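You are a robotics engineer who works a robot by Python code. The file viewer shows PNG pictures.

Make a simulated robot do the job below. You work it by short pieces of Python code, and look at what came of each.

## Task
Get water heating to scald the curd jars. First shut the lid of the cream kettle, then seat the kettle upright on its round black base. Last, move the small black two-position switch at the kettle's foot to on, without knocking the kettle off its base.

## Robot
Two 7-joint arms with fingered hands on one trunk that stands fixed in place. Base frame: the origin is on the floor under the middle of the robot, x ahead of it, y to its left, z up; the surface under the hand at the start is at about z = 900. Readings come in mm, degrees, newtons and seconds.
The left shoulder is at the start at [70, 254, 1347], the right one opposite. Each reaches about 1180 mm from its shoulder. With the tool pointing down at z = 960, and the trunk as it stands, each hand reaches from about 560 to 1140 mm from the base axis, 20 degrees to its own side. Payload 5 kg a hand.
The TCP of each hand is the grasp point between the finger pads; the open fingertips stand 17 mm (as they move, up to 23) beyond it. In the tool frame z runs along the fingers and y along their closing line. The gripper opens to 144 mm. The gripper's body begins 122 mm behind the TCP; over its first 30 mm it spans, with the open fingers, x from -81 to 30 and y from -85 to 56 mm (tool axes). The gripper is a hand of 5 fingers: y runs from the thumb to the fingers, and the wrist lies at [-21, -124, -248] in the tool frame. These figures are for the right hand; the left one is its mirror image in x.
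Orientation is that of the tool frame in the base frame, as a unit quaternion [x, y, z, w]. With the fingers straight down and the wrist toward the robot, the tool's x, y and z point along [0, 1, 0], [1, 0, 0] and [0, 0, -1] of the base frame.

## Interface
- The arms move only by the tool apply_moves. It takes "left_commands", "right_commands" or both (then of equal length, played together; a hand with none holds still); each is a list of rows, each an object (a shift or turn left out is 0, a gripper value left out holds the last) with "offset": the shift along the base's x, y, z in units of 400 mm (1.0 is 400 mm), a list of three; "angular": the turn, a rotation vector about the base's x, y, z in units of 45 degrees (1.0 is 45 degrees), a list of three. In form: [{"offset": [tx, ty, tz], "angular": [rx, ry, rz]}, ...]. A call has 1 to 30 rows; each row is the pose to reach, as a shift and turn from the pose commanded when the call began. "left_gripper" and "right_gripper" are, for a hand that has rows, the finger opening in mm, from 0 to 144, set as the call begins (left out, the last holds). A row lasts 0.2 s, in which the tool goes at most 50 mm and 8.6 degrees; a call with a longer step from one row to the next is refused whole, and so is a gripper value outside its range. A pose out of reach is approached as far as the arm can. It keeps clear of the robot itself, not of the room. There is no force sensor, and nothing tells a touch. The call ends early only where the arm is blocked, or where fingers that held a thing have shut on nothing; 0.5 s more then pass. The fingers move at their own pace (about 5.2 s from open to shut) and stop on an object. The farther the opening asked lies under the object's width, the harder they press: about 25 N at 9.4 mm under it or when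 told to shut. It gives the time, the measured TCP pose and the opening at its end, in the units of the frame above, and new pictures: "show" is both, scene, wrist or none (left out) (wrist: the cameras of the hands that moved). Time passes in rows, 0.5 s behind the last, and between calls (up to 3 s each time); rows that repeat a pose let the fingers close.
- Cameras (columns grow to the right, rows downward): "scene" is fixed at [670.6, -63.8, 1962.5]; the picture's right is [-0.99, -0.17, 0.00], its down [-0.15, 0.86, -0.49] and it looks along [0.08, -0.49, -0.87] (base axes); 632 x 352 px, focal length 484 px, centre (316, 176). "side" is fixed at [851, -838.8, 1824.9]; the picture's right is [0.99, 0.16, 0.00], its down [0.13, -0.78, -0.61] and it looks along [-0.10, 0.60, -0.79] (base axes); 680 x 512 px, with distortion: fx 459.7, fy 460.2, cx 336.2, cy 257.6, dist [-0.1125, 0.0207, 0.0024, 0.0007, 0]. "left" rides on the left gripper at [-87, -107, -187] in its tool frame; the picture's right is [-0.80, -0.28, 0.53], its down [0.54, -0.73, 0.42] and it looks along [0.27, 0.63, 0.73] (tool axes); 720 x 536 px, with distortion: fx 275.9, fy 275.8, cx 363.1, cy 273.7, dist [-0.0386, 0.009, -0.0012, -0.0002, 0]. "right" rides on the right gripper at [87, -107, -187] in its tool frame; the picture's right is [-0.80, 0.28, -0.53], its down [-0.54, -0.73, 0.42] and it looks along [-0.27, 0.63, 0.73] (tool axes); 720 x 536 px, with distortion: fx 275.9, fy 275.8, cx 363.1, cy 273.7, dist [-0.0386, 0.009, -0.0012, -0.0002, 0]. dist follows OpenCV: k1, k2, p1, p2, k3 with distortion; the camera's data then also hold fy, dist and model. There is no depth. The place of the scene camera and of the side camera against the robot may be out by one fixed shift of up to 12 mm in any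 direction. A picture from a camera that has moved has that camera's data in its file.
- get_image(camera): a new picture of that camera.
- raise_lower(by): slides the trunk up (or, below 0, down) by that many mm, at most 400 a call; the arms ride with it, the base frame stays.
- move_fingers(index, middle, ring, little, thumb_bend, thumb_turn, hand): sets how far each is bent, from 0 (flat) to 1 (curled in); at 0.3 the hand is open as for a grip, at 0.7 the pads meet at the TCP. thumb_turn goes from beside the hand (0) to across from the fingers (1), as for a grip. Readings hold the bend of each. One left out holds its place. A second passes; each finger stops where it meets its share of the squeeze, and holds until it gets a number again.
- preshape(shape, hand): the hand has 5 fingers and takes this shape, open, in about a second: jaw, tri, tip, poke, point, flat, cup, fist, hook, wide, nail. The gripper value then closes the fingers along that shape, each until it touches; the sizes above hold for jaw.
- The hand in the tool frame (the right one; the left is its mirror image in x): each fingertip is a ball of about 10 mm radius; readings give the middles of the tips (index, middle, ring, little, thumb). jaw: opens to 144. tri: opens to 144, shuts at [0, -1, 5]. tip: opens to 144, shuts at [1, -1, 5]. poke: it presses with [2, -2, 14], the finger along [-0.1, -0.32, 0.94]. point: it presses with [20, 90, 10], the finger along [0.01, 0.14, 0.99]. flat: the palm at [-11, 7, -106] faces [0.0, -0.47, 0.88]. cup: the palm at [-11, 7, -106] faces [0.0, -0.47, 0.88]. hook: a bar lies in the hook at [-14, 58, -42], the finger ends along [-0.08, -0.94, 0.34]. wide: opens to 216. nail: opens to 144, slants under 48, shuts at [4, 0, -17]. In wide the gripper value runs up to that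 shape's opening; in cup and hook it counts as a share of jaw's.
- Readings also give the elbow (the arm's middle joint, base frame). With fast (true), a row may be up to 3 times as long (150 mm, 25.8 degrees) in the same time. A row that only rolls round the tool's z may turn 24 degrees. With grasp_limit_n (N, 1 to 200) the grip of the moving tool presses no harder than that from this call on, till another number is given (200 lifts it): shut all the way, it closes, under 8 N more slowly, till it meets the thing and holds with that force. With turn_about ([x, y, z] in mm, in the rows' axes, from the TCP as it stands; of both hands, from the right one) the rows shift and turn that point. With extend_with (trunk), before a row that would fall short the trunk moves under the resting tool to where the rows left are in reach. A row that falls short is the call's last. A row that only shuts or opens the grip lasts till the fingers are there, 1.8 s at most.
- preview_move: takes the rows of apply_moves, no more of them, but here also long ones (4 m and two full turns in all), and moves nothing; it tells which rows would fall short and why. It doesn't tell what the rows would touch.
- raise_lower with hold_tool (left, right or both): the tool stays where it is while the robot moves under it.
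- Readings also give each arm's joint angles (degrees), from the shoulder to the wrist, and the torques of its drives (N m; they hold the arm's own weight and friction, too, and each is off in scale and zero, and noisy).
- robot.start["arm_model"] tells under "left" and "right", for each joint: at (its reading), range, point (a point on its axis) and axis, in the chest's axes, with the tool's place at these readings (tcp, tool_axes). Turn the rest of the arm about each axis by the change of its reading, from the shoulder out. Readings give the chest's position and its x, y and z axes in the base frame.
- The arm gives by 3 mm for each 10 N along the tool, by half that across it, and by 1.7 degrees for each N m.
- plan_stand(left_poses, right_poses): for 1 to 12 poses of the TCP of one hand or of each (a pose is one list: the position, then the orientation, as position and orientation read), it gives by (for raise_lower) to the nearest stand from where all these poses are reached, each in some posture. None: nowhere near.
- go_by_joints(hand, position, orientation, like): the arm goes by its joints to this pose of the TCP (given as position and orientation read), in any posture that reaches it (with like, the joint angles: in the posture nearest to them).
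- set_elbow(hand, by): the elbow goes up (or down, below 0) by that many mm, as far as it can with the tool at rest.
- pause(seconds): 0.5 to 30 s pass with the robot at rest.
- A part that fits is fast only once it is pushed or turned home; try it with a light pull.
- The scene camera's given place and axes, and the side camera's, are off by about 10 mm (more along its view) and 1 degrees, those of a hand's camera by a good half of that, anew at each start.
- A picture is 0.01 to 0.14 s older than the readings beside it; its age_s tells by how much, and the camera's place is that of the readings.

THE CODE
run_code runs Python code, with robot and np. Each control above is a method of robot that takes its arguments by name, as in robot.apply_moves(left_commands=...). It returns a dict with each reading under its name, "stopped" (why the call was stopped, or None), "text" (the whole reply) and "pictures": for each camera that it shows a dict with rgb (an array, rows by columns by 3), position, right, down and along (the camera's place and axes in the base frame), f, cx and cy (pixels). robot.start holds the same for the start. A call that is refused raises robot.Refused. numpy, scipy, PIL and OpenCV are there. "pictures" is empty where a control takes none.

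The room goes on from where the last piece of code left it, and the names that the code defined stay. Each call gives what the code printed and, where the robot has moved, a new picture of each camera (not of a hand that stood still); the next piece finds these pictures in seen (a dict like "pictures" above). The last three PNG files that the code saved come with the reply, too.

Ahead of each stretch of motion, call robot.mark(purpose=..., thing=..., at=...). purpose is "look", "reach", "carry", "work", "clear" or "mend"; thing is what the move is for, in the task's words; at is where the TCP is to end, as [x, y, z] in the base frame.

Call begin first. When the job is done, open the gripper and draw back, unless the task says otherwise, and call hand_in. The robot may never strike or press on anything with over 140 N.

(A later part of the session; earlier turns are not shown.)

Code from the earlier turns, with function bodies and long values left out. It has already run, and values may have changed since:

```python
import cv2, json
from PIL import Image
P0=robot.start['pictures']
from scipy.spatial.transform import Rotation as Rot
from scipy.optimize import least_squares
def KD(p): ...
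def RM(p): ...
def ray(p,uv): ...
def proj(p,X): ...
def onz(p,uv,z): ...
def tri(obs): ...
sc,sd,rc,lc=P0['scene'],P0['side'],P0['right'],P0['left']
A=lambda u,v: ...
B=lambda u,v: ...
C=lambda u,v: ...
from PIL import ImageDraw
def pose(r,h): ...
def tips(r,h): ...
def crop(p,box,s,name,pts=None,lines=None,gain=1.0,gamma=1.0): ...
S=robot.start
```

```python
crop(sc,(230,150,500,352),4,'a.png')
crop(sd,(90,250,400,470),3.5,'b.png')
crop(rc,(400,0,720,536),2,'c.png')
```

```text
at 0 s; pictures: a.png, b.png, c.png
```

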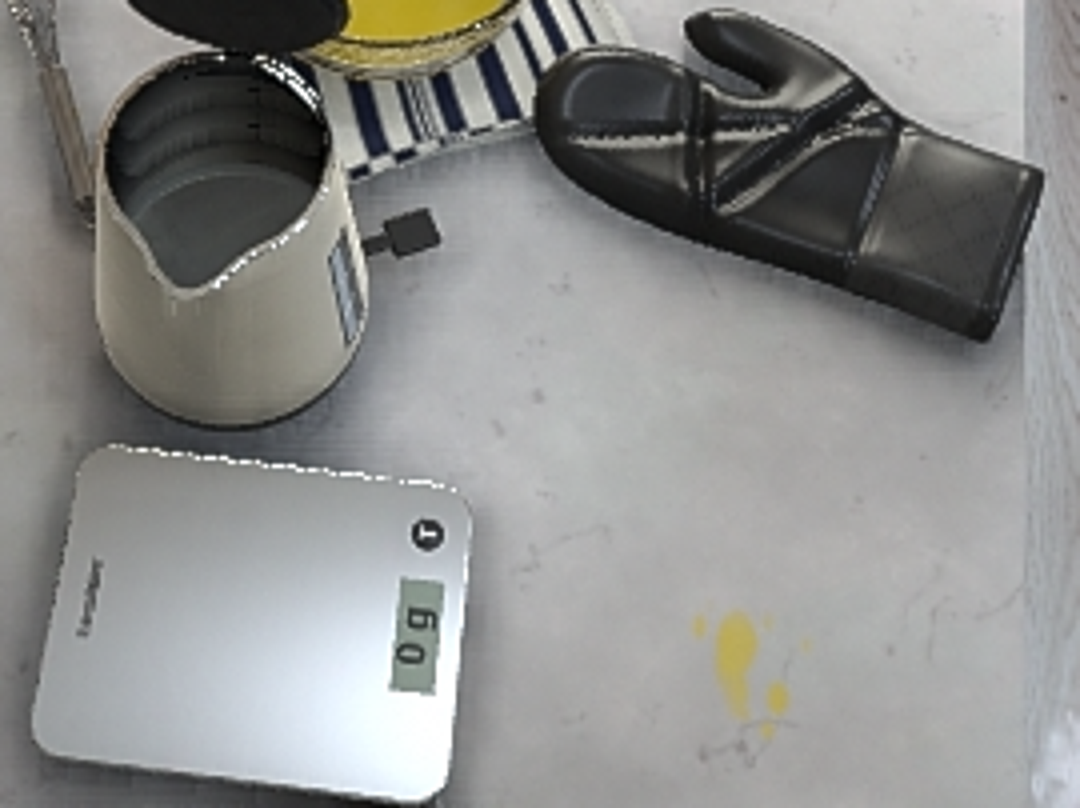

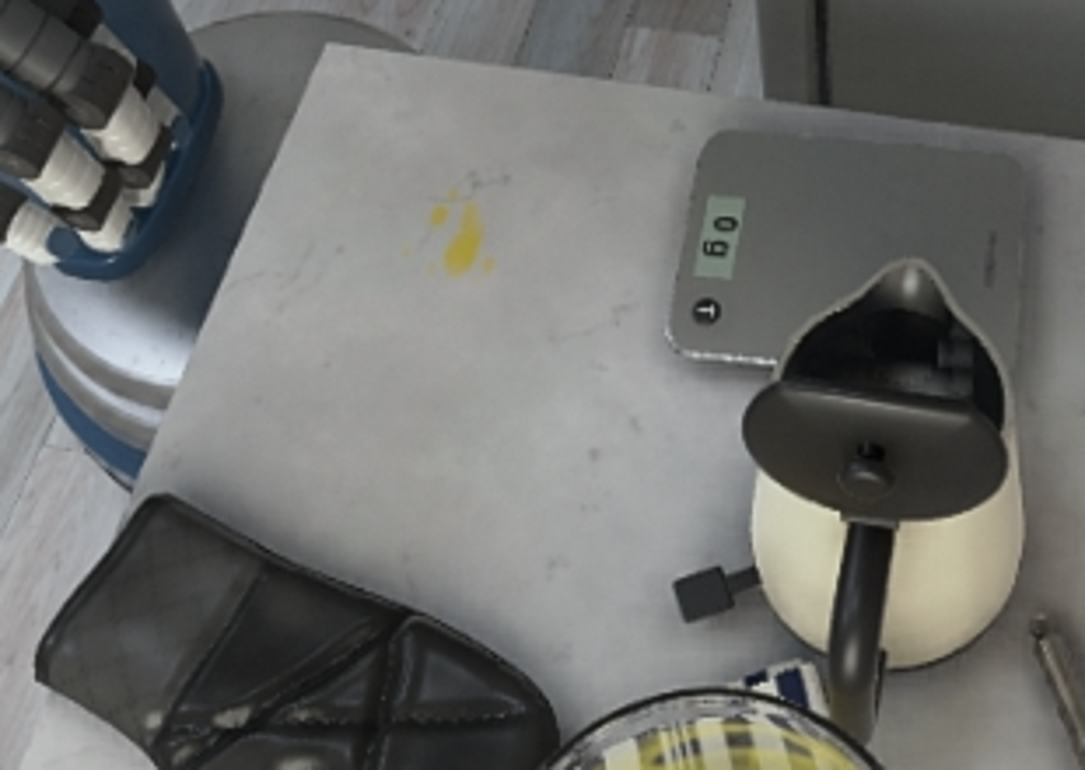

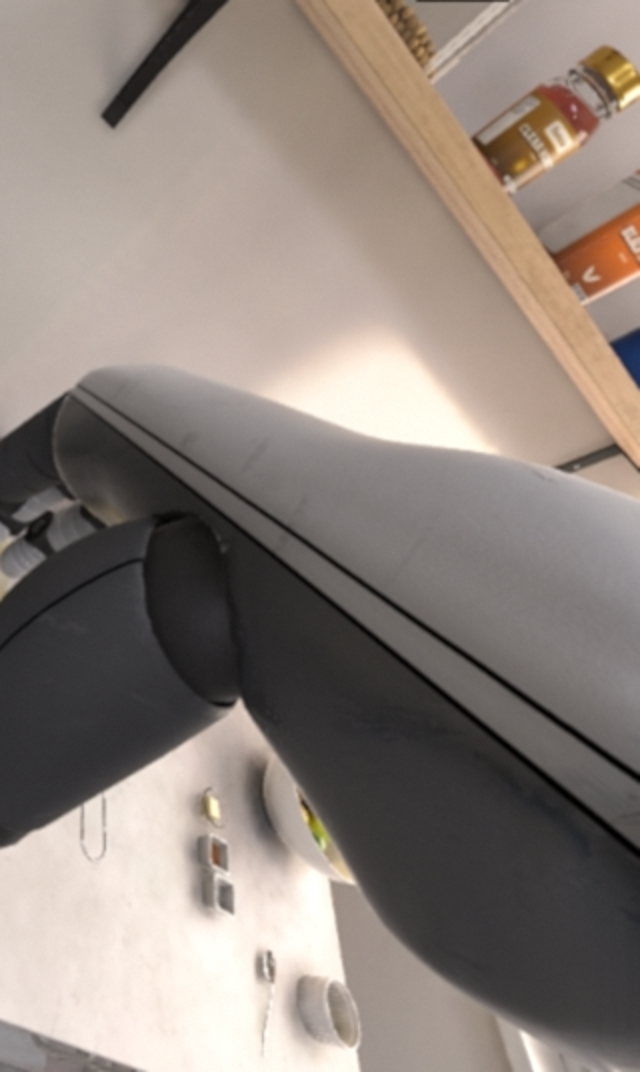

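```python
def cv(x0,y0,s): return lambda u,v:(x0+u/s-.5,y0+v/s-.5)
A2=cv(230,150,4);B2=cv(90,250,3.5);C2=cv(130,160,3.5);C3=cv(250,90,6)
A3=cv(60,130,4.5);B3=cv(400,290,4.5);L3=cv(460,60,3.5)
A4=cv(430,40,6);B4=cv(20,220,7);B5=cv(340,0,7);L4=cv(280,230,4)
V={'sc':(sc,'scene'),'sd':(sd,'side'),'r0':(rc,'right'),'l0':(lc,'left')}
OBS={
'spout':dict(sc=A(335,682),sd=B(542,146),r0=C(340,308)),
'switch':dict(sc=A(678,587),sd=B(186,718),r0=C(360,915)),
'knob':dict(sc=A(415,150),sd=B(465,518),r0=C(815,435)),
'T':dict(sc=A2(428,534),sd=B(191,233),r0=C2(373,329)),
'zero':dict(sc=A2(411,654),sd=B(224,84),r0=C2(278,273)),
'logo':dict(sc=A2(91,597),sd=B(679,145),r0=C2(422,119),l0=L3(647,906)),
't_st1':dict(sc=A2(778,697),sd=B2(439,215),r0=C2(69,552)),
't_st2':dict(sc=A2(699,626),sd=B2(489,265),r0=C2(182,515)),
't_sp':dict(sc=A2(537,396),sd=B2(594,454),r0=C2(461,478)),
't_c1':dict(sc=A3(101,882),sd=B3(549,74),r0=C3(138,192),l0=L3(61,610)),
't_c2':dict(sd=B2(327,43),r0=(-2,346)),
'o1':dict(sc=A3(143,250),sd=B3(735,326),r0=C3(678,196),l0=L3(374,165)),
'o2':dict(sc=A3(211,98),sd=B3(764,528),r0=C3(797,301),l0=L3(527,59)),
'o3':dict(sc=A3(213,329),l0=L3(376,284)),
'o4':dict(sd=B3(677,598),r0=C3(712,416)),
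'cord':dict(sc=A3(278,266),r0=C3(650,376),l0=L3(461,248)),
}
KN=[('sc',A4(165,583),tips(S,'right')[0],1.2),('sc',A4(806,642),tips(S,'right')[4],1.2),
('sd',B4(590,692),tips(S,'right')[3],1.5),('sd',B4(703,670),tips(S,'right')[2],1.5),
('sd',B5(161,550),tips(S,'left')[4],1.0),('sd',B5(748,626),tips(S,'left')[0],1.0),
('r0',C2(834,345),tips(S,'right')[0],2),('r0',C2(902,392),tips(S,'right')[1],2),('r0',C2(976,420),tips(S,'right')[2],2),
('l0',L4(293,165),tips(S,'left')[0],2),('l0',L4(218,213),tips(S,'left')[1],2),('l0',L4(132,250),tips(S,'left')[2],2),
('r0',C2(643,1000),tips(S,'right')[4],4),('l0',L4(505,925),tips(S,'left')[4],4),
]
CN=['scene','side','right','left']
def corr(p,d):
    q=dict(p);R=RM(p)
    q['position']=np.array(p['position'])+R.T@d[:3]
    R2=Rot.from_rotvec(np.radians(d[3:])).as_matrix()@R
    q['right'],q['down'],q['along']=R2;return q
def BA():
    names=list(OBS)
    X0=np.array([tri([(V[k][0],uv) for k,uv in OBS[n].items()])[0] for n in names])
    def res(x,v=False):
        D=dict(zip(CN,x[:24].reshape(4,6)));zt=x[24];X=x[25:].reshape(-1,3)
        c={k:corr(p,D[n]) for k,(p,n) in V.items()}
        r=[]
        for n,Xi in zip(names,X):
            for k,uv in OBS[n].items():
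                e=(proj(c[k],Xi)[0]-uv);r+=list(e/0.5)
                if v and np.abs(e).max()>1: print('  res',n,k,e)
            if n.startswith('t_'): r.append((Xi[2]-zt)/0.7)
        for k,uv,Xi,s in KN:
            e=proj(c[k],Xi)[0]-uv;r+=list(e/s)
            if v: print('kn',k,e)
        for n in CN:
            s=np.array([9,9,13,.8,.8,.8]) if n in('scene','side') else np.array([4,4,6,.5,.5,.5])
            r+=list(D[n]/s)
        r.append((zt-900)/4)
        return np.array(r)
    x0=np.r_[np.zeros(24),900,X0.ravel()]
    s=least_squares(res,x0,loss='soft_l1',f_scale=2);res(s.x,True)
    D=dict(zip(CN,s.x[:24].reshape(4,6)));X=dict(zip(names,s.x[25:].reshape(-1,3)))
    print('cost',s.cost,'zt',s.x[24])
    for n in D:print(n,np.round(D[n],2).tolist())
    for n in X:print(n,X[n])
    return D,X
DC,XP=BA()
csc,csd,crc,clc=[corr(p,DC[n]) for p,n in V.values()]
```

```text
res t_c1 r0 [ 1.3 -0.6]
  res cord r0 [-1.1 -0.1]
kn sc [ 0.9 -0.3]
kn sc [-0.1 -0.8]
kn sd [-0.5  0.2]
kn sd [ 0.4 -0.6]
kn sd [ 0.2 -1. ]
kn sd [0.  0.4]
kn r0 [-0.   0.6]
kn r0 [-1.4  0. ]
kn r0 [-0.7  0. ]
kn l0 [ 0.3 -0.8]
kn l0 [0.3 0.4]
kn l0 [1.1 0.5]
kn r0 [ 1.2 -2.3]
kn l0 [-1.2 -4.1]
cost 25.447725329816713 zt 901.1356499590761
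scene [1.39, -0.37, 11.55, 0.52, -0.05, -0.08]
side [-1.42, -8.62, 5.69, 0.3, -0.23, -0.23]
right [2.73, 3.07, 5.15, -0.12, -1.04, -0.57]
left [-1.68, -4.74, 3.36, -0.8, 0.19, -0.1]
spout [ 809.5 -421.7 1098.7]
switch [ 714.3 -555.6  924.5]
knob [ 809.3 -573.8 1179.2]
T [ 678.  -379.5  920.7]
zero [ 677.2 -314.9  919.4]
logo [ 850.3 -315.1  921.8]
t_st1 [ 481.6 -329.2  901.2]
t_st2 [ 525.7 -360.   901. ]
t_sp [ 628.  -475.9  901.3]
t_c1 [1196.8 -203.5  900.9]
t_c2 [ 357.  -205.8  901.4]
o1 [1189.9 -441.6 1096.1]
o2 [1190.2 -522.7 1095.5]
o3 [1192.5 -444.  1010.8]
o4 [1188.7 -522.7 1014.9]
cord [1172.4 -480.1 1017. ]
at 0 s; pictures: none, as the robot has not moved
```

```python
def circ(c,r,n=200):
    t=np.linspace(0,2*np.pi,n); return np.c_[c[0]+r*np.cos(t),c[1]+r*np.sin(t),np.full(n,c[2])]
def fitc(obs,x0,z=None):
    def res(x):
        zz=x[2] if z is None else z
        return [np.linalg.norm(onz(p,uv,zz)[:2]-x[:2])-x[3] for p,L in obs for uv in L]+[0 if z is None else x[2]-z]
    s=least_squares(res,x0);print(s.x,'rms',np.sqrt(np.mean(s.fun**2)).round(2));return s.x
print('base inner')
bi=fitc([(csc,[A3(*q) for q in[(333,630),(360,540),(430,472),(520,454),(600,478),(450,760),(370,718)]]),
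 (csd,[B3(*q) for q in[(240,152),(160,185),(350,180),(430,270),(445,330),(415,415)]]),
 (clc,[L3(*q) for q in[(272,610),(310,540),(440,483),(540,503),(600,580),(310,682)]])],[1040,-360,915,80])
print('base outer top')
bo=fitc([(csc,[A3(*q) for q in[(306,630),(335,535),(420,452),(520,428),(610,455),(335,720)]]),
 (csd,[B3(*q) for q in[(250,126),(160,155),(370,165),(450,250),(471,320),(450,405)]]),
 (clc,[L3(*q) for q in[(251,605),(290,522),(440,463),(550,487),(625,570)]]),
 (crc,[C3(*q) for q in[(210,330),(320,358),(410,430),(150,348)]])],[1040,-360,925,90])
print('kettle rim inner')
kr=fitc([(csc,[A(*q) for q in[(217,480),(245,395),(310,340),(553,450),(535,530),(228,530)]]),
 (csd,[B(*q) for q in[(325,330),(360,275),(700,400),(680,315)]]),
 (crc,[C(*q) for q in[(560,365),(625,435),(650,510),(560,577),(480,535),(415,465)]])],[810,-500,1095,55])
print('kettle foot')
kf=fitc([(csc,[A(*q) for q in[(400,886),(300,858),(500,858),(245,812),(565,800)]]),
 (csd,[B(*q) for q in[(530,851),(610,828),(340,795),(385,828)]]),
 (crc,[C(*q) for q in[(160,715),(205,790),(270,842),(320,861)]])],[810,-500,903,75])
print('bowl rim')
br=fitc([(csc,[A(*q) for q in[(372,90),(385,10),(660,305),(800,260),(905,130),(895,20)]]+[(325,89)]),
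 (csd,[B(*q) for q in[(10,935),(200,880),(380,925),(500,1030),(555,1130)]]),
 (crc,[C(*q) for q in[(632,880),(640,980),(655,815),(690,1070)]])],[730,-740,1000,100])
KX=810
def onx(p,uv,x):
    o,d=ray(p,uv); return o+d*(x-o[0])/d[0]
for n,q in dict(hinge=(655,555),lidtop=(815,285),knob=(815,435),h0=(640,592),h1=(700,615),h2=(735,655),h3=(720,690),hin1=(705,665),hin2=(660,730),hin3=(625,768),hin4=(590,785),hout=(640,800),hout2=(590,822),hb=(510,775)).items(): print(n,onx(crc,C(*q),KX))
Ls=[circ(x[:3],x[3]) for x in(bi,bo,kr,kf,br)]
crop(csc,(120,80,400,320),4,'a.png',lines=Ls,gamma=.7);crop(csd,(220,300,520,512),4,'b.png',lines=Ls,gamma=.7);crop(crc,(310,160,410,290),9,'c.png',gamma=.6)
```

```text
base inner
[1049.9 -363.3  917.2   79.5] rms 1.38
base outer top
[1050.7 -362.7  924.3   89.5] rms 1.03
kettle rim inner
[ 809.9 -501.  1097.4   54.3] rms 1.71
kettle foot
[ 811.7 -501.6  905.9   77.8] rms 0.96
bowl rim
[ 759.4 -729.9 1014.5  103.9] rms 1.8
hinge [ 810.  -562.7 1093. ]
lidtop [ 810.  -540.4 1222.4]
knob [ 810.  -574.5 1178.3]
h0 [ 810.  -568.4 1073.5]
h1 [ 810.  -591.7 1082. ]
h2 [ 810.  -613.3 1075.9]
h3 [ 810.  -619.9 1056. ]
hin1 [ 810.  -607.9 1062.3]
hin2 [ 810.  -615.2 1017.6]
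hin3 [ 810.  -617.2  986.2]
hin4 [ 810.  -612.1  964.3]
hout [ 810.  -632.9  974.6]
hout2 [ 810.  -625.   943.4]
hb [ 810.  -583.2  939.7]
at 0 s; pictures: a.png, b.png, c.png
```

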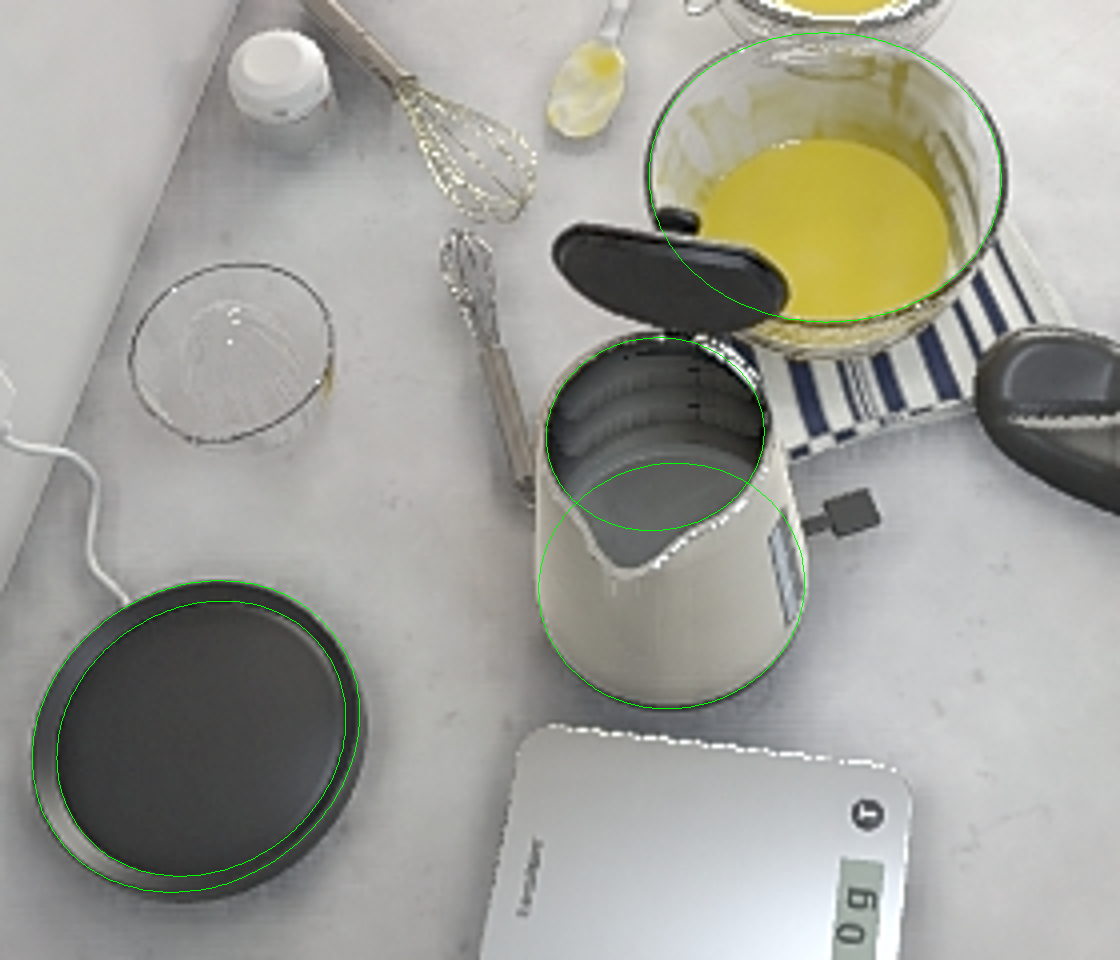

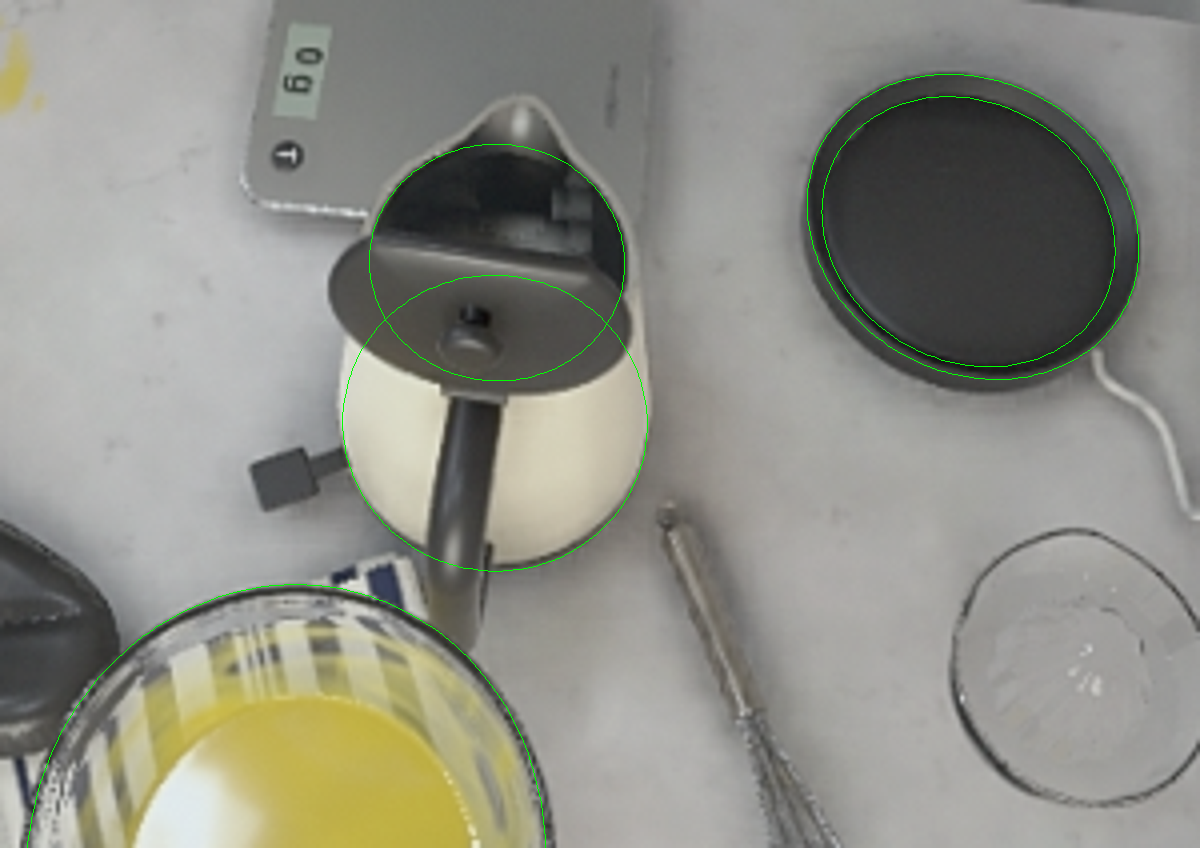

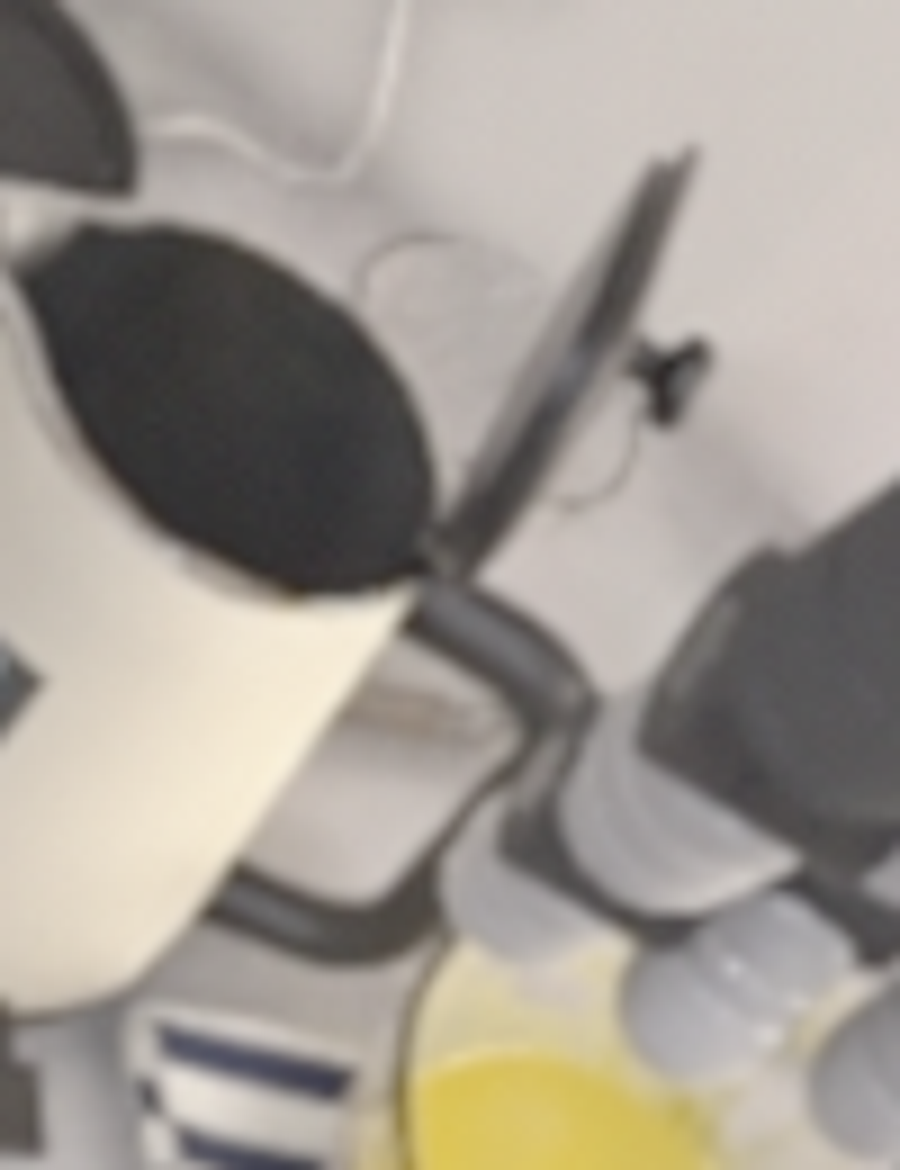

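```python
pl,Rl=pose(S,'left')
for n,a,b in [('thDIP',(190,473),(470,828)),('thPIP',(253,327),(293,682)),('iDIP',(733,568),(281,120)),('iPIP',(708,457),(207,70))]:
    X,e=tri([(csd,B5(*a)),(clc,L4(*b))]);print(n,Rl.inv().apply(X-pl),e)
def ony(p,uv,y):
    o,d=ray(p,uv); return o+d*(y-o[1])/d[1]
for n,a,x in [('mDIP',(802,527),6),('mPIP',(821,391),6),('iMCP',(680,230),-9),('thbase',(355,70),0),('thin1',(415,170),0),('thin2',(385,260),0),('thin3',(315,335),0),('thin4',(255,455),0),('thin5',(200,565),0),('palm',(560,243),0),('palm2',(470,170),0),('iin1',(630,260),-9),('iin2',(668,430),-9),('iin3',(698,560),-9),('iin4',(716,630),-9)]:
    print(n,Rl.inv().apply(ony(csd,B5(*a),pl[1]+x)-pl))
print('lid corners',tri([(csc,A(262,155)),(csd,B(650,388))]),tri([(csc,A(528,190)),(csd,B(318,352))]))
print('lid sides',tri([(csc,A(228,195)),(csd,B(708,485))]),tri([(csc,A(585,255)),(csd,B(252,432))]))
print('paddle',[tri([(csc,A(*a)),(csd,B(*b)),(crc,C(*c))])[0] for a,b,c in[((705,552),(157,768),(390,948)),((722,603),(133,698),(334,945)),((637,570),(240,738),(382,885)),((655,626),(214,670),(332,880))]])
print('stem',tri([(csd,B(278,688)),(crc,C(352,850))]))
print('shelf',tri([(csc,(84,25)),(csd,(553,111))]),tri([(csc,(84,37)),(csd,(546,122))]))
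print('microwave corner',tri([(csd,(367,146)),(clc,L4(622,868))]))
crop(sc,(0,0,130,80),8,'a.png');crop(sd,(500,80,680,260),5,'b.png')
```

```text
thDIP [-13.1 -75.1 -27.2] [0.1 0.1]
thPIP [-18.7 -60.8 -73.4] [0.5 0.5]
iDIP [-19.3  72.7 -17.9] [0.4 0.4]
iPIP [-22.3  60.9 -51.8] [0.5 0.5]
mDIP [  6.   91.8 -18. ]
mPIP [  6.1  89.3 -58.2]
iMCP [  -8.9   44.8 -105.4]
thbase [   0.2  -40.5 -134.9]
thin1 [   0.2  -23.2 -110.5]
thin2 [  0.1 -28.5 -85.8]
thin3 [  0.1 -45.  -63.3]
thin4 [  0.  -58.6 -26.9]
thin5 [ -0.  -71.9   8.4]
palm [  0.1  15.7 -94.6]
palm2 [   0.2   -9.3 -111.8]
iin1 [ -8.9  33.5 -96.2]
iin2 [ -8.9  50.2 -50.6]
iin3 [ -9.   64.2 -13.5]
iin4 [-9.  72.6  7.3]
lid corners (array([ 850.2, -545.5, 1207.8]), array([0.2, 0.2])) (array([ 768.4, -547.9, 1205.6]), array([0.7, 0.7]))
lid sides (array([ 867.2, -552.4, 1170.5]), array([0.4, 0.4])) (array([ 751. , -553.4, 1163.9]), array([0.2, 0.2]))
paddle [array([ 707.5, -572.8,  924.4]), array([ 695.8, -551.8,  924.1]), array([ 732.2, -558.9,  925.3]), array([ 720.5, -538.1,  925.1])]
stem (array([ 742.1, -540. ,  921.5]), array([0.1, 0.1]))
shelf (array([ 994.7, -426. , 1568.5]), array([4.2, 4.2])) (array([ 996.2, -420.9, 1553.5]), array([1.5, 1.5]))
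microwave corner (array([ 787.7,   40.3, 1128. ]), array([2.1, 2.1]))
at 0 s; pictures: a.png, b.png
```

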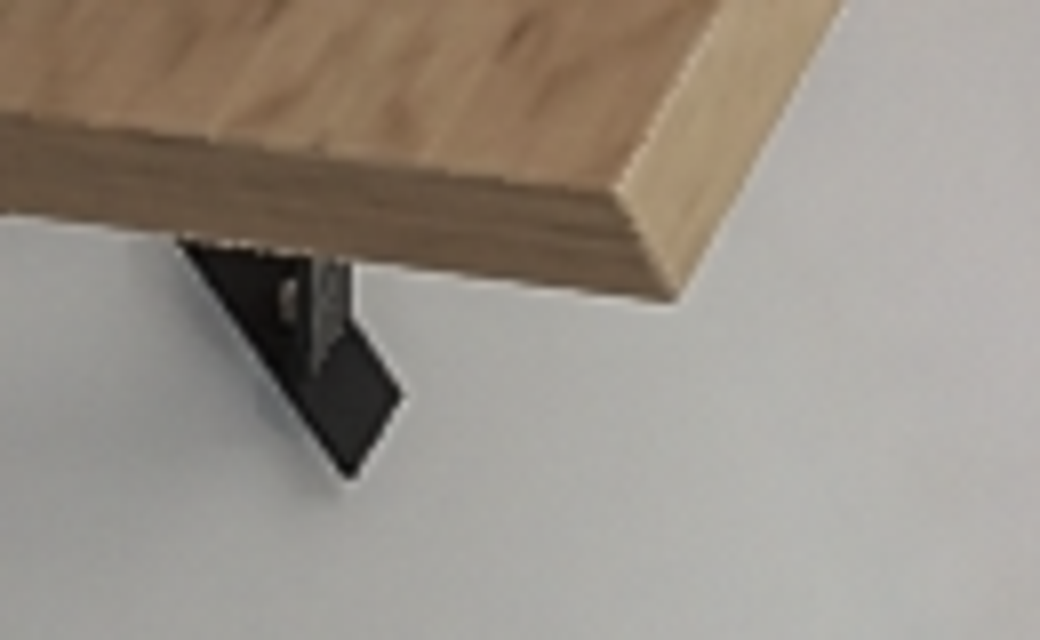

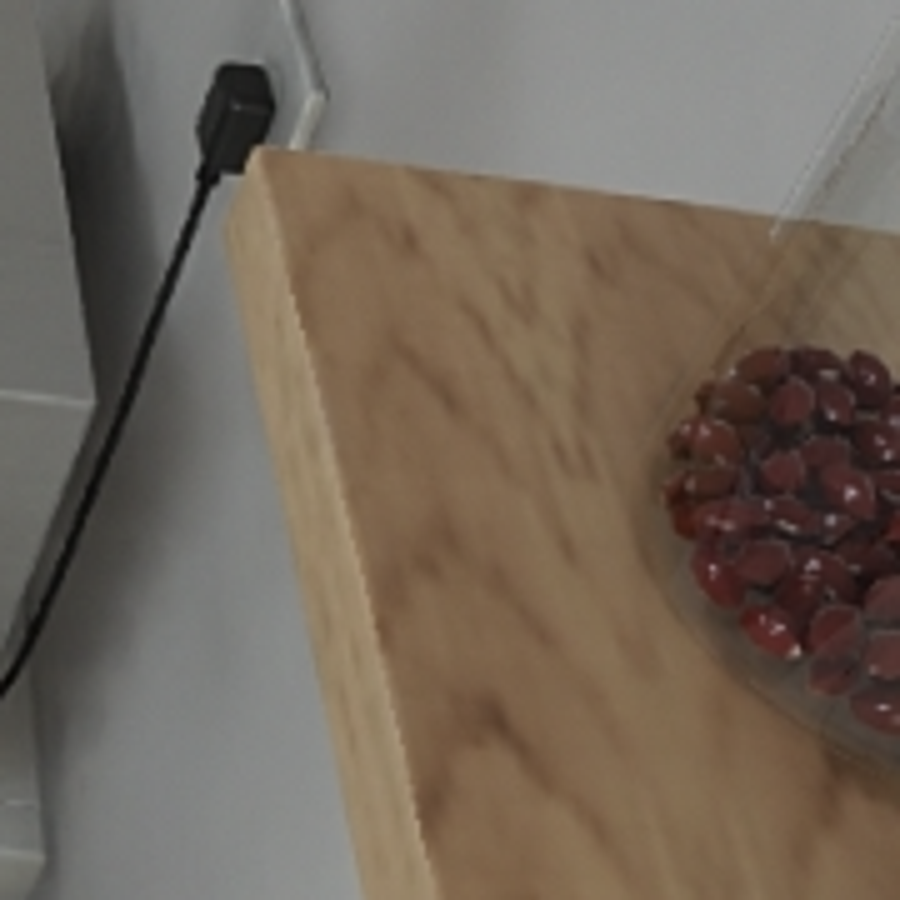

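```python
KC=np.array([810.8,-501.3])
def sil(p,uv):
    o,d=ray(p,uv); t=((KC-o[:2])@d[:2])/(d[:2]@d[:2]); X=o+t*d
    return np.linalg.norm(X[:2]-KC).round(1),X[2].round(1)
for q in[(625,600),(590,652),(545,715),(500,775),(455,828),(325,400),(285,455),(240,515),(195,575),(168,620),(336,370),(333,340)]: print(q,sil(crc,C(*q)))
# orthographic re-projections on plane x=KC[0]
def rect(p,x,name,y0=-660,y1=-400,z0=890,z1=1240,s=3,gamma=.6):
    ys=np.arange(y1,y0,-1/s);zs=np.arange(z1,z0,-1/s)
    Y,Z=np.meshgrid(ys,zs);uv=proj(p,np.c_[np.full(Y.size,x),Y.ravel(),Z.ravel()]).reshape(*Y.shape,2).astype(np.float32)
    im=cv2.remap(p['rgb'],uv[...,0],uv[...,1],cv2.INTER_CUBIC);im=(255*(im/255.)**gamma).astype(np.uint8)
    im=Image.fromarray(im);d=ImageDraw.Draw(im)
    for y in range(int(np.ceil(y0/20)*20),y1,20):
        d.text(((y1-y)*s-10,0),str(y),fill=(255,0,0))
        for z in range(int(np.ceil(z0/20)*20),z1,20):
            u,v=(y1-y)*s,(z1-z)*s;d.ellipse((u-1,v-1,u+1,v+1),fill=(255,0,0));d.text((0,v-5),str(z),fill=(255,0,0))
    im.save(name)
rect(crc,810,'a.png')
for n,q,z in[('top L',(433,602),1080),('top R',(513,610),1080),('cor L',(401,800),1075),('cor R',(490,810),1075)]: print(n,onz(csd,B(*q),z))
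for n,q in[('hingeL',(420,585)),('hingeR',(522,597))]: print(n,ony(csd,B(*q),-563))
for z in(915,925,940,960): print(z,np.linalg.norm(onz(csc,A(400,490),z)[:2]-KC))
crop(csd,(295,320,395,470),8,'b.png',gamma=.6)
```

```text
(625, 600) (np.float64(63.5), np.float64(1077.6))
(590, 652) (np.float64(67.6), np.float64(1045.8))
(545, 715) (np.float64(72.3), np.float64(1003.0))
(500, 775) (np.float64(76.4), np.float64(957.3))
(455, 828) (np.float64(78.8), np.float64(910.1))
(325, 400) (np.float64(69.1), np.float64(1062.1))
(285, 455) (np.float64(71.0), np.float64(1027.2))
(240, 515) (np.float64(73.8), np.float64(985.4))
(195, 575) (np.float64(76.9), np.float64(939.7))
(168, 620) (np.float64(77.1), np.float64(904.3))
(336, 370) (np.float64(71.3), np.float64(1077.6))
(333, 340) (np.float64(77.4), np.float64(1089.5))
top L [ 798.5 -560.  1080. ]
top R [ 820.7 -558.8 1080. ]
cor L [ 798.5 -614.  1075. ]
cor R [ 822.5 -612.9 1075. ]
hingeL [ 795.5 -563.  1099.8]
hingeR [ 823.4 -563.  1102.5]
915 85.09912409964099
925 79.92047625655984
940 72.1556015846523
960 61.810395248712
at 0 s; pictures: a.png, b.png
```

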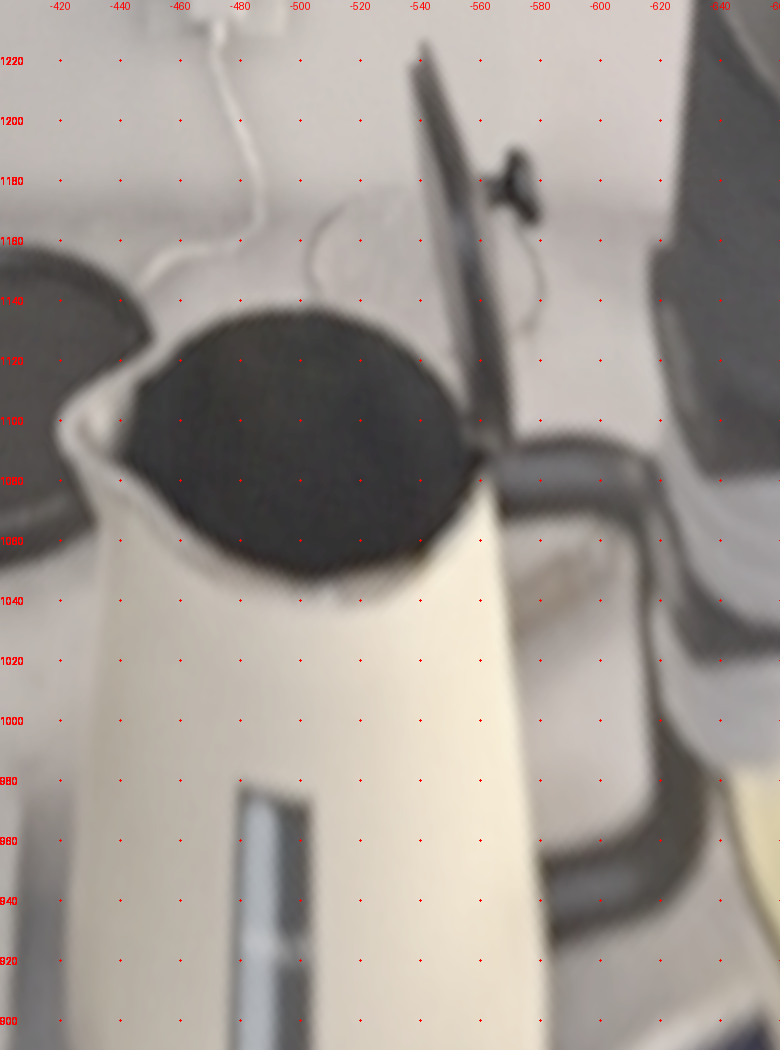

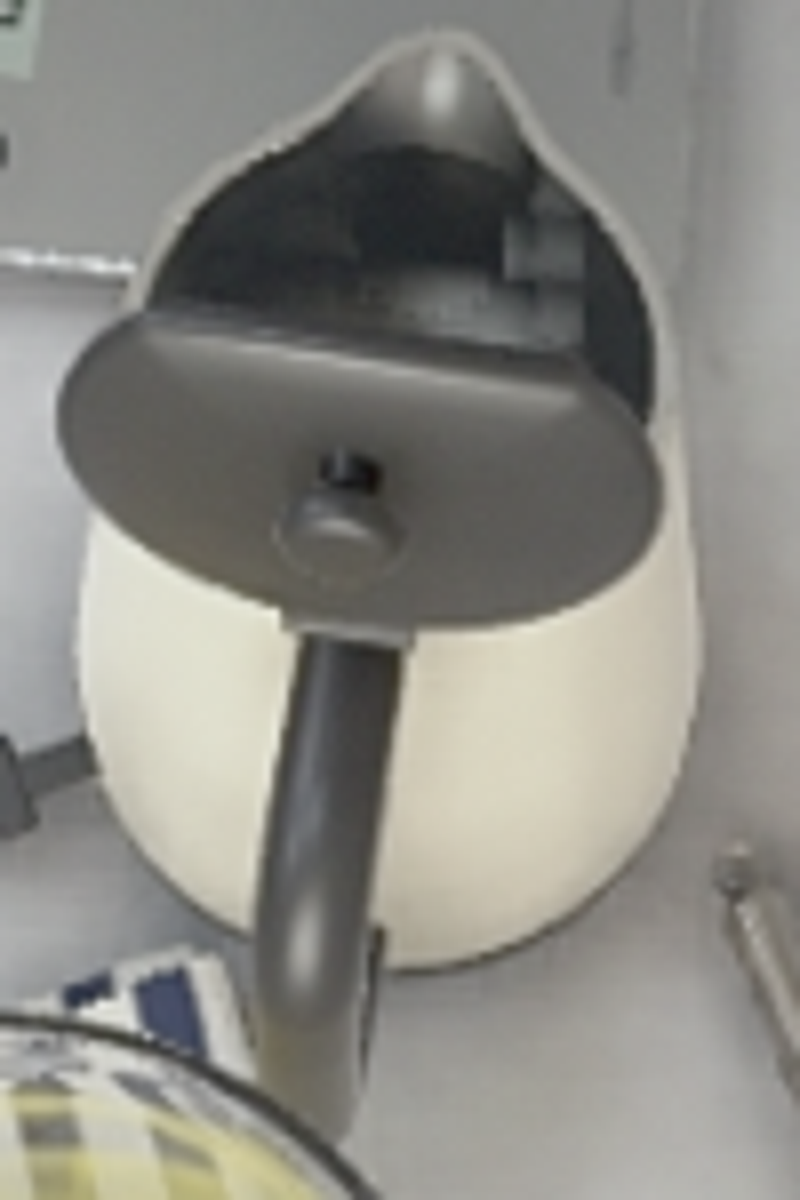

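```python
from scipy.spatial.transform import Slerp
from scipy.interpolate import CubicSpline, PchipInterpolator
AM=S['arm_model']['right'];CH=np.array(S['chest position']);CA=np.array(S['chest axes']).T
def fk(q):
    R=np.eye(3);t=np.zeros(3);J=[]
    for i in range(7):
        p=np.array(AM['point'][i]);a=np.array(AM['axis'][i]);J.append(CH+CA@(R@p+t))
        Ri=Rot.from_rotvec(a/np.linalg.norm(a)*np.radians(q[i]-AM['at'][i])).as_matrix()
        t=R@(p-Ri@p)+t;R=R@Ri
    return CH+CA@(R@np.array(AM['tcp'])+t),Rot.from_matrix(CA@R@np.array(AM['tool_axes']).T),np.array(J)
LIM=np.array(AM['range'])
def ik(p,R,q0,w=.05):
    def res(q):
        a,b,_=fk(q);return np.r_[a-p,(b*R.inv()).as_rotvec()*300,w*(q-q0)]
    s=least_squares(res,np.clip(q0,LIM[:,0]+.6,LIM[:,1]-.6),bounds=(LIM[:,0]+.5,LIM[:,1]-.5));return s.x,np.linalg.norm(s.fun[:6])
def ori(y,z):
    z=np.array(z,float);z/=np.linalg.norm(z);y=np.array(y,float);y-=z*(y@z);y/=np.linalg.norm(y)
    return Rot.from_matrix(np.c_[np.cross(y,z),y,z])
Rz=lambda a:Rot.from_euler('z',a,degrees=True)
Rdown=ori([1,0,0],[0,0,-1])
CMD=list(pose(S,'right'))
def rows(path,c=None):
    c=c or CMD
    return [dict(offset=((p-c[0])/400).tolist(),angular=((R*c[1].inv()).as_rotvec(degrees=True)/45).tolist()) for p,R in path]
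def steps(path):
    P=[tuple(CMD)]+list(path)
    return np.array([[np.linalg.norm(b[0]-a[0]),np.degrees((b[1]*a[1].inv()).magnitude())] for a,b in zip(P,P[1:])])
def bez(ctrl,t):
    P=[np.array(c,float) for c in ctrl]
    while len(P)>1:P=[a*(1-t)+b*t for a,b in zip(P,P[1:])]
    return P[0]
def ease(n,k=.6):
    t=np.arange(1,n+1)/n;return (1-k)*t+k*(3*t*t-2*t**3)
def curve(ctrl,R0,R1,n,k=.6):
    s=Slerp([0,1],Rot.concatenate([R0,R1]));return [(bez(ctrl,t),s(min(t,1))) for t in ease(n,k)]
def show(r):
    for k in('stopped','clock','right_position','right_orientation','right_gripper_width','right_bend','right_fingertips','right_joint angles','right_joint torques','right_elbow','chest position'):print(k,r.get(k))
    p,R=pose(r,'right');print('err',p-CMD[0],(R*CMD[1].inv()).as_rotvec(degrees=True))
def go(path,**kw):
    global last
    last=robot.apply_moves(right_commands=rows(path),**kw)
    if last['stopped']: print(last['text']);CMD[:]=pose(last,'right')
    else: CMD[:]=path[-1]
    show(last);return last
IDX=np.array([8.6,81.5,5.3])
H=np.array([780,-565,1103.])
def lidp(a,s=82,n=14):
    a=np.radians(a);return H+[0,s*np.cos(a)-n*np.sin(a),s*np.sin(a)+n*np.cos(a)]
RL=Rz(-60)*Rdown
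RG=ori([0,-1,0],[1,0,0])
i0=CMD[0]+CMD[1].apply(IDX)
pa=[(p-R.apply(IDX),R) for p,R in curve([i0,[640,-620,1270],[775,-650,1180],lidp(103)],CMD[1],RL,11)]
pb=[(lidp(a)-RL.apply(IDX),RL) for a in(94,84,73,62,51,40,29,19,11,5,1,-1.5)]
G=np.array([811+8,-501.3,1049])
pc=curve([pb[-1][0],pb[-1][0]+[-40,0,70],[660,-501,1120],G-[110,0,0]],RL,RG,14)
pd=curve([pc[-1][0],G],RG,RG,5)
pe=curve([G,G+[0,0,60],G+[240,138,70],G+[240,138,16]],RG,RG,10)
q=np.array(S['right_joint angles'])
for seg in(pa,pb,pc,pd,pe):
    for p,R in seg:q,e=ik(p,R,q)
    J=fk(q)[2];print(p,q,round(e,1),'elbow',J[3],'wrist',J[5])
print(steps(pa+pb+pc).max(0))
allp=pa[1::2]+pb[2::3]+pc[1::2]+pd[-1:]+pe[1::2]
print(robot.preview_move(right_commands=rows(allp))['text'])
```

```text
[ 731.8 -530.8 1185. ] [-30.  146.5   6.3 103.1  92.1 -53.4 104.3] 0.0 elbow [ 295.7 -508.4 1669.6] wrist [ 651.2 -433.8 1433.3]
[ 731.8 -416.4 1120.1] [-40.9 146.5  21.  108.1  83.9 -62.8 120.2] 0.0 elbow [ 354.  -501.2 1626.2] wrist [ 651.2 -319.4 1368.4]
[ 709.  -501.3 1049. ] [ -5.6  41.5 -12.4 118.7 -46.9 -65.  170.5] 0.0 elbow [  68.7 -557.8  990.2] wrist [ 460.8 -377.  1027.7]
[ 819.  -501.3 1049. ] [  9.6  36.6 -17.4 104.5 -45.6 -60.4 167.9] 0.0 elbow [ 166.2 -523.7  976.2] wrist [ 570.8 -377.  1027.7]
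[1059.  -363.3 1065. ] [ 41.   14.3 -27.8  63.8 -56.7 -54.7 171.5] 0.0 elbow [ 393.1 -352.7 1022.4] wrist [ 810.8 -239.  1043.7]
[45.7  8.7]
every row is in reach
right fingertips at the last pose, as now bent (base frame): [[1062.0, -443.0, 1075.0], [1063.0, -444.0, 1050.0], [1057.0, -445.0, 1027.0], [1031.0, -442.0, 1005.0], [1061.0, -279.0, 1066.0]]
at 0 s; pictures: scene, side
```

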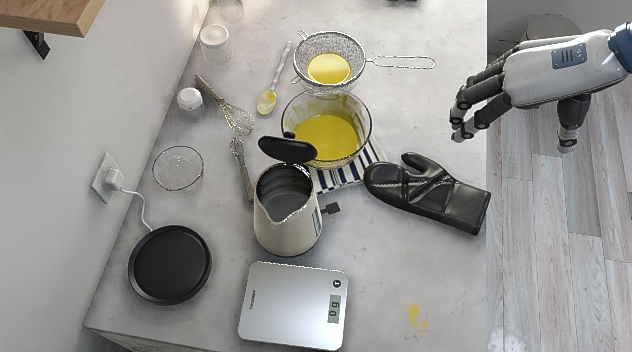

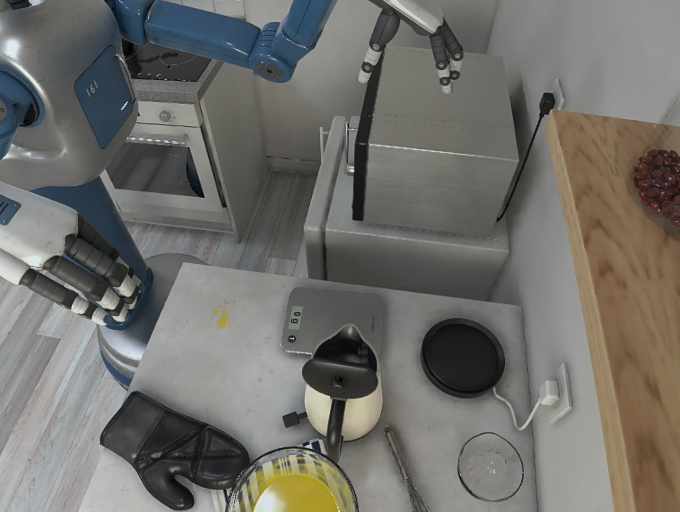

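```python
RL=Rz(-45)*Rdown
pa=[(p-R.apply(IDX),R) for p,R in curve([i0,[640,-620,1270],[778,-655,1180],lidp(103)],CMD[1],RL,12)]
pb=[(lidp(a)-RL.apply(IDX),RL) for a in(94,84,74,64,54,44,34,25,17,10,5,1,-1.5)]
print(steps(pa+pb).T)
robot.mark(purpose='reach',thing='lid of the cream kettle',at=pa[-1][0].tolist())
r1=go(pa,show='both')
print(tips(r1,'right'))
```

```text
[[19.2 28.2 35.1 39.7 41.5 40.3 36.3 30.5 24.1 18.5 14.2 10.  13.1 14.5 14.5 14.5 14.5 14.5 14.5 13.1 11.6 10.2  7.3  5.8  3.6]
 [ 2.   3.   3.7  4.3  4.7  4.8  4.8  4.7  4.3  3.7  3.   2.   0.   0.   0.   0.   0.   0.   0.   0.   0.   0.   0.   0.   0. ]]
stopped None
clock 3.8
right_position [714.9, -543.2, 1187.3]
right_orientation [0.923, 0.385, 0.001, 0.001]
right_gripper_width 143.5
right_bend [0.3, 0.3, 0.3, 0.3, 0.3, 0.97]
right_fingertips [[8.2, 81.1, 5.3], [-15.8, 81.9, 6.4], [-39.4, 83.9, -0.3], [-61.0, 80.0, -26.5], [-0.2, -82.7, 3.4]]
right_joint angles [-24.9, 129.8, 12.8, 108.8, 78.8, -57.9, 91.0]
right_joint torques [26.71, 23.86, 14.97, -9.86, -1.87, -0.23, -0.16]
right_elbow [229.3, -610.1, 1609.5]
chest position [7.8, -3.4, 1345.5]
err [-1.4  2.3  2.3] [-0.1 -0.1  0.3]
[[ 778.3 -594.4 1182.2]
 [ 762.  -612.1 1181.1]
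 [ 746.8 -630.2 1187.8]
 [ 728.8 -642.8 1213.9]
 [ 656.  -485.2 1183.7]]
at 4 s; pictures: scene, right, side
```

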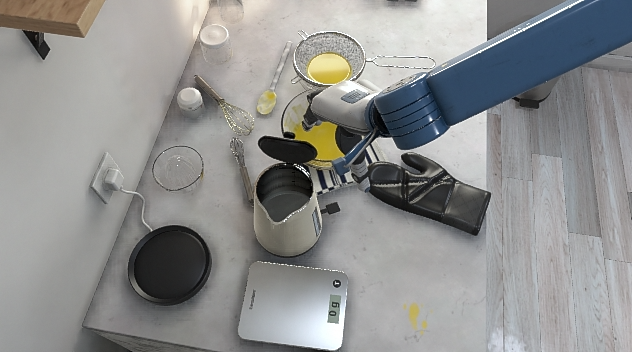

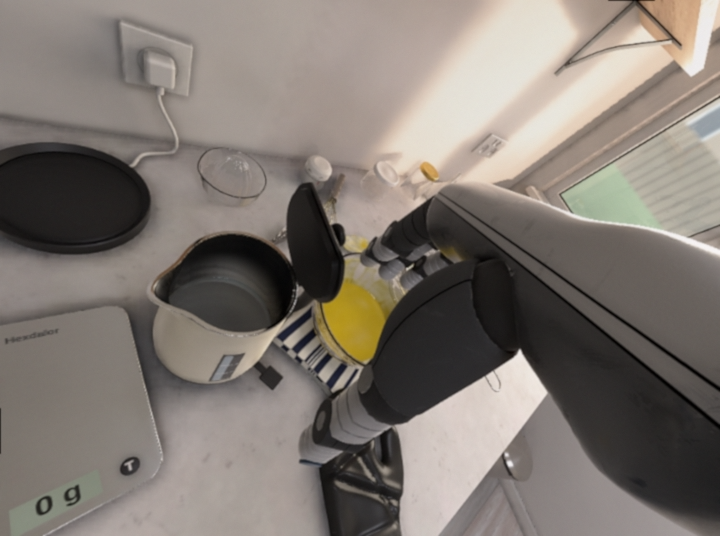

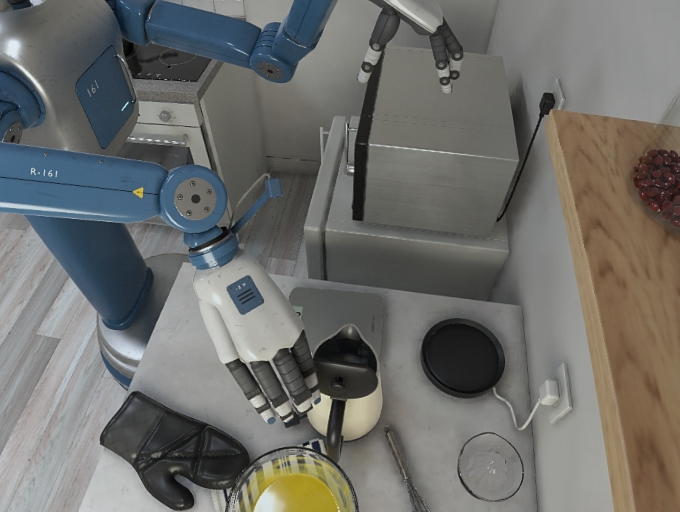

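```python
P1=dict(seen)
cam=lambda P,n:corr(P[n],DC[n])
pts=np.array(list(XP.values()))
crop(cam(P1,'right'),(0,0,260,270),4,'a.png',pts,Ls[:2],gamma=.7)
crop(cam(P1,'right'),(100,160,400,500),3.5,'b.png',pts,Ls[2:4],gamma=.7)
crop(cam(P1,'side'),(230,320,400,470),6,'c.png',tips(r1,'right'),gamma=.7)
print(P1['right']['position'],r1['pictures']['right']['position'])
g=robot.get_image(camera='right');print(g.keys(),g['text'])
```

```text
[ 699.4 -405.7 1373.1] [ 699.4 -405.7 1373.1]
dict_keys(['stopped', 'text', 'taken', 'pictures']) taken
at 4 s; pictures: a.png, b.png, c.png
```

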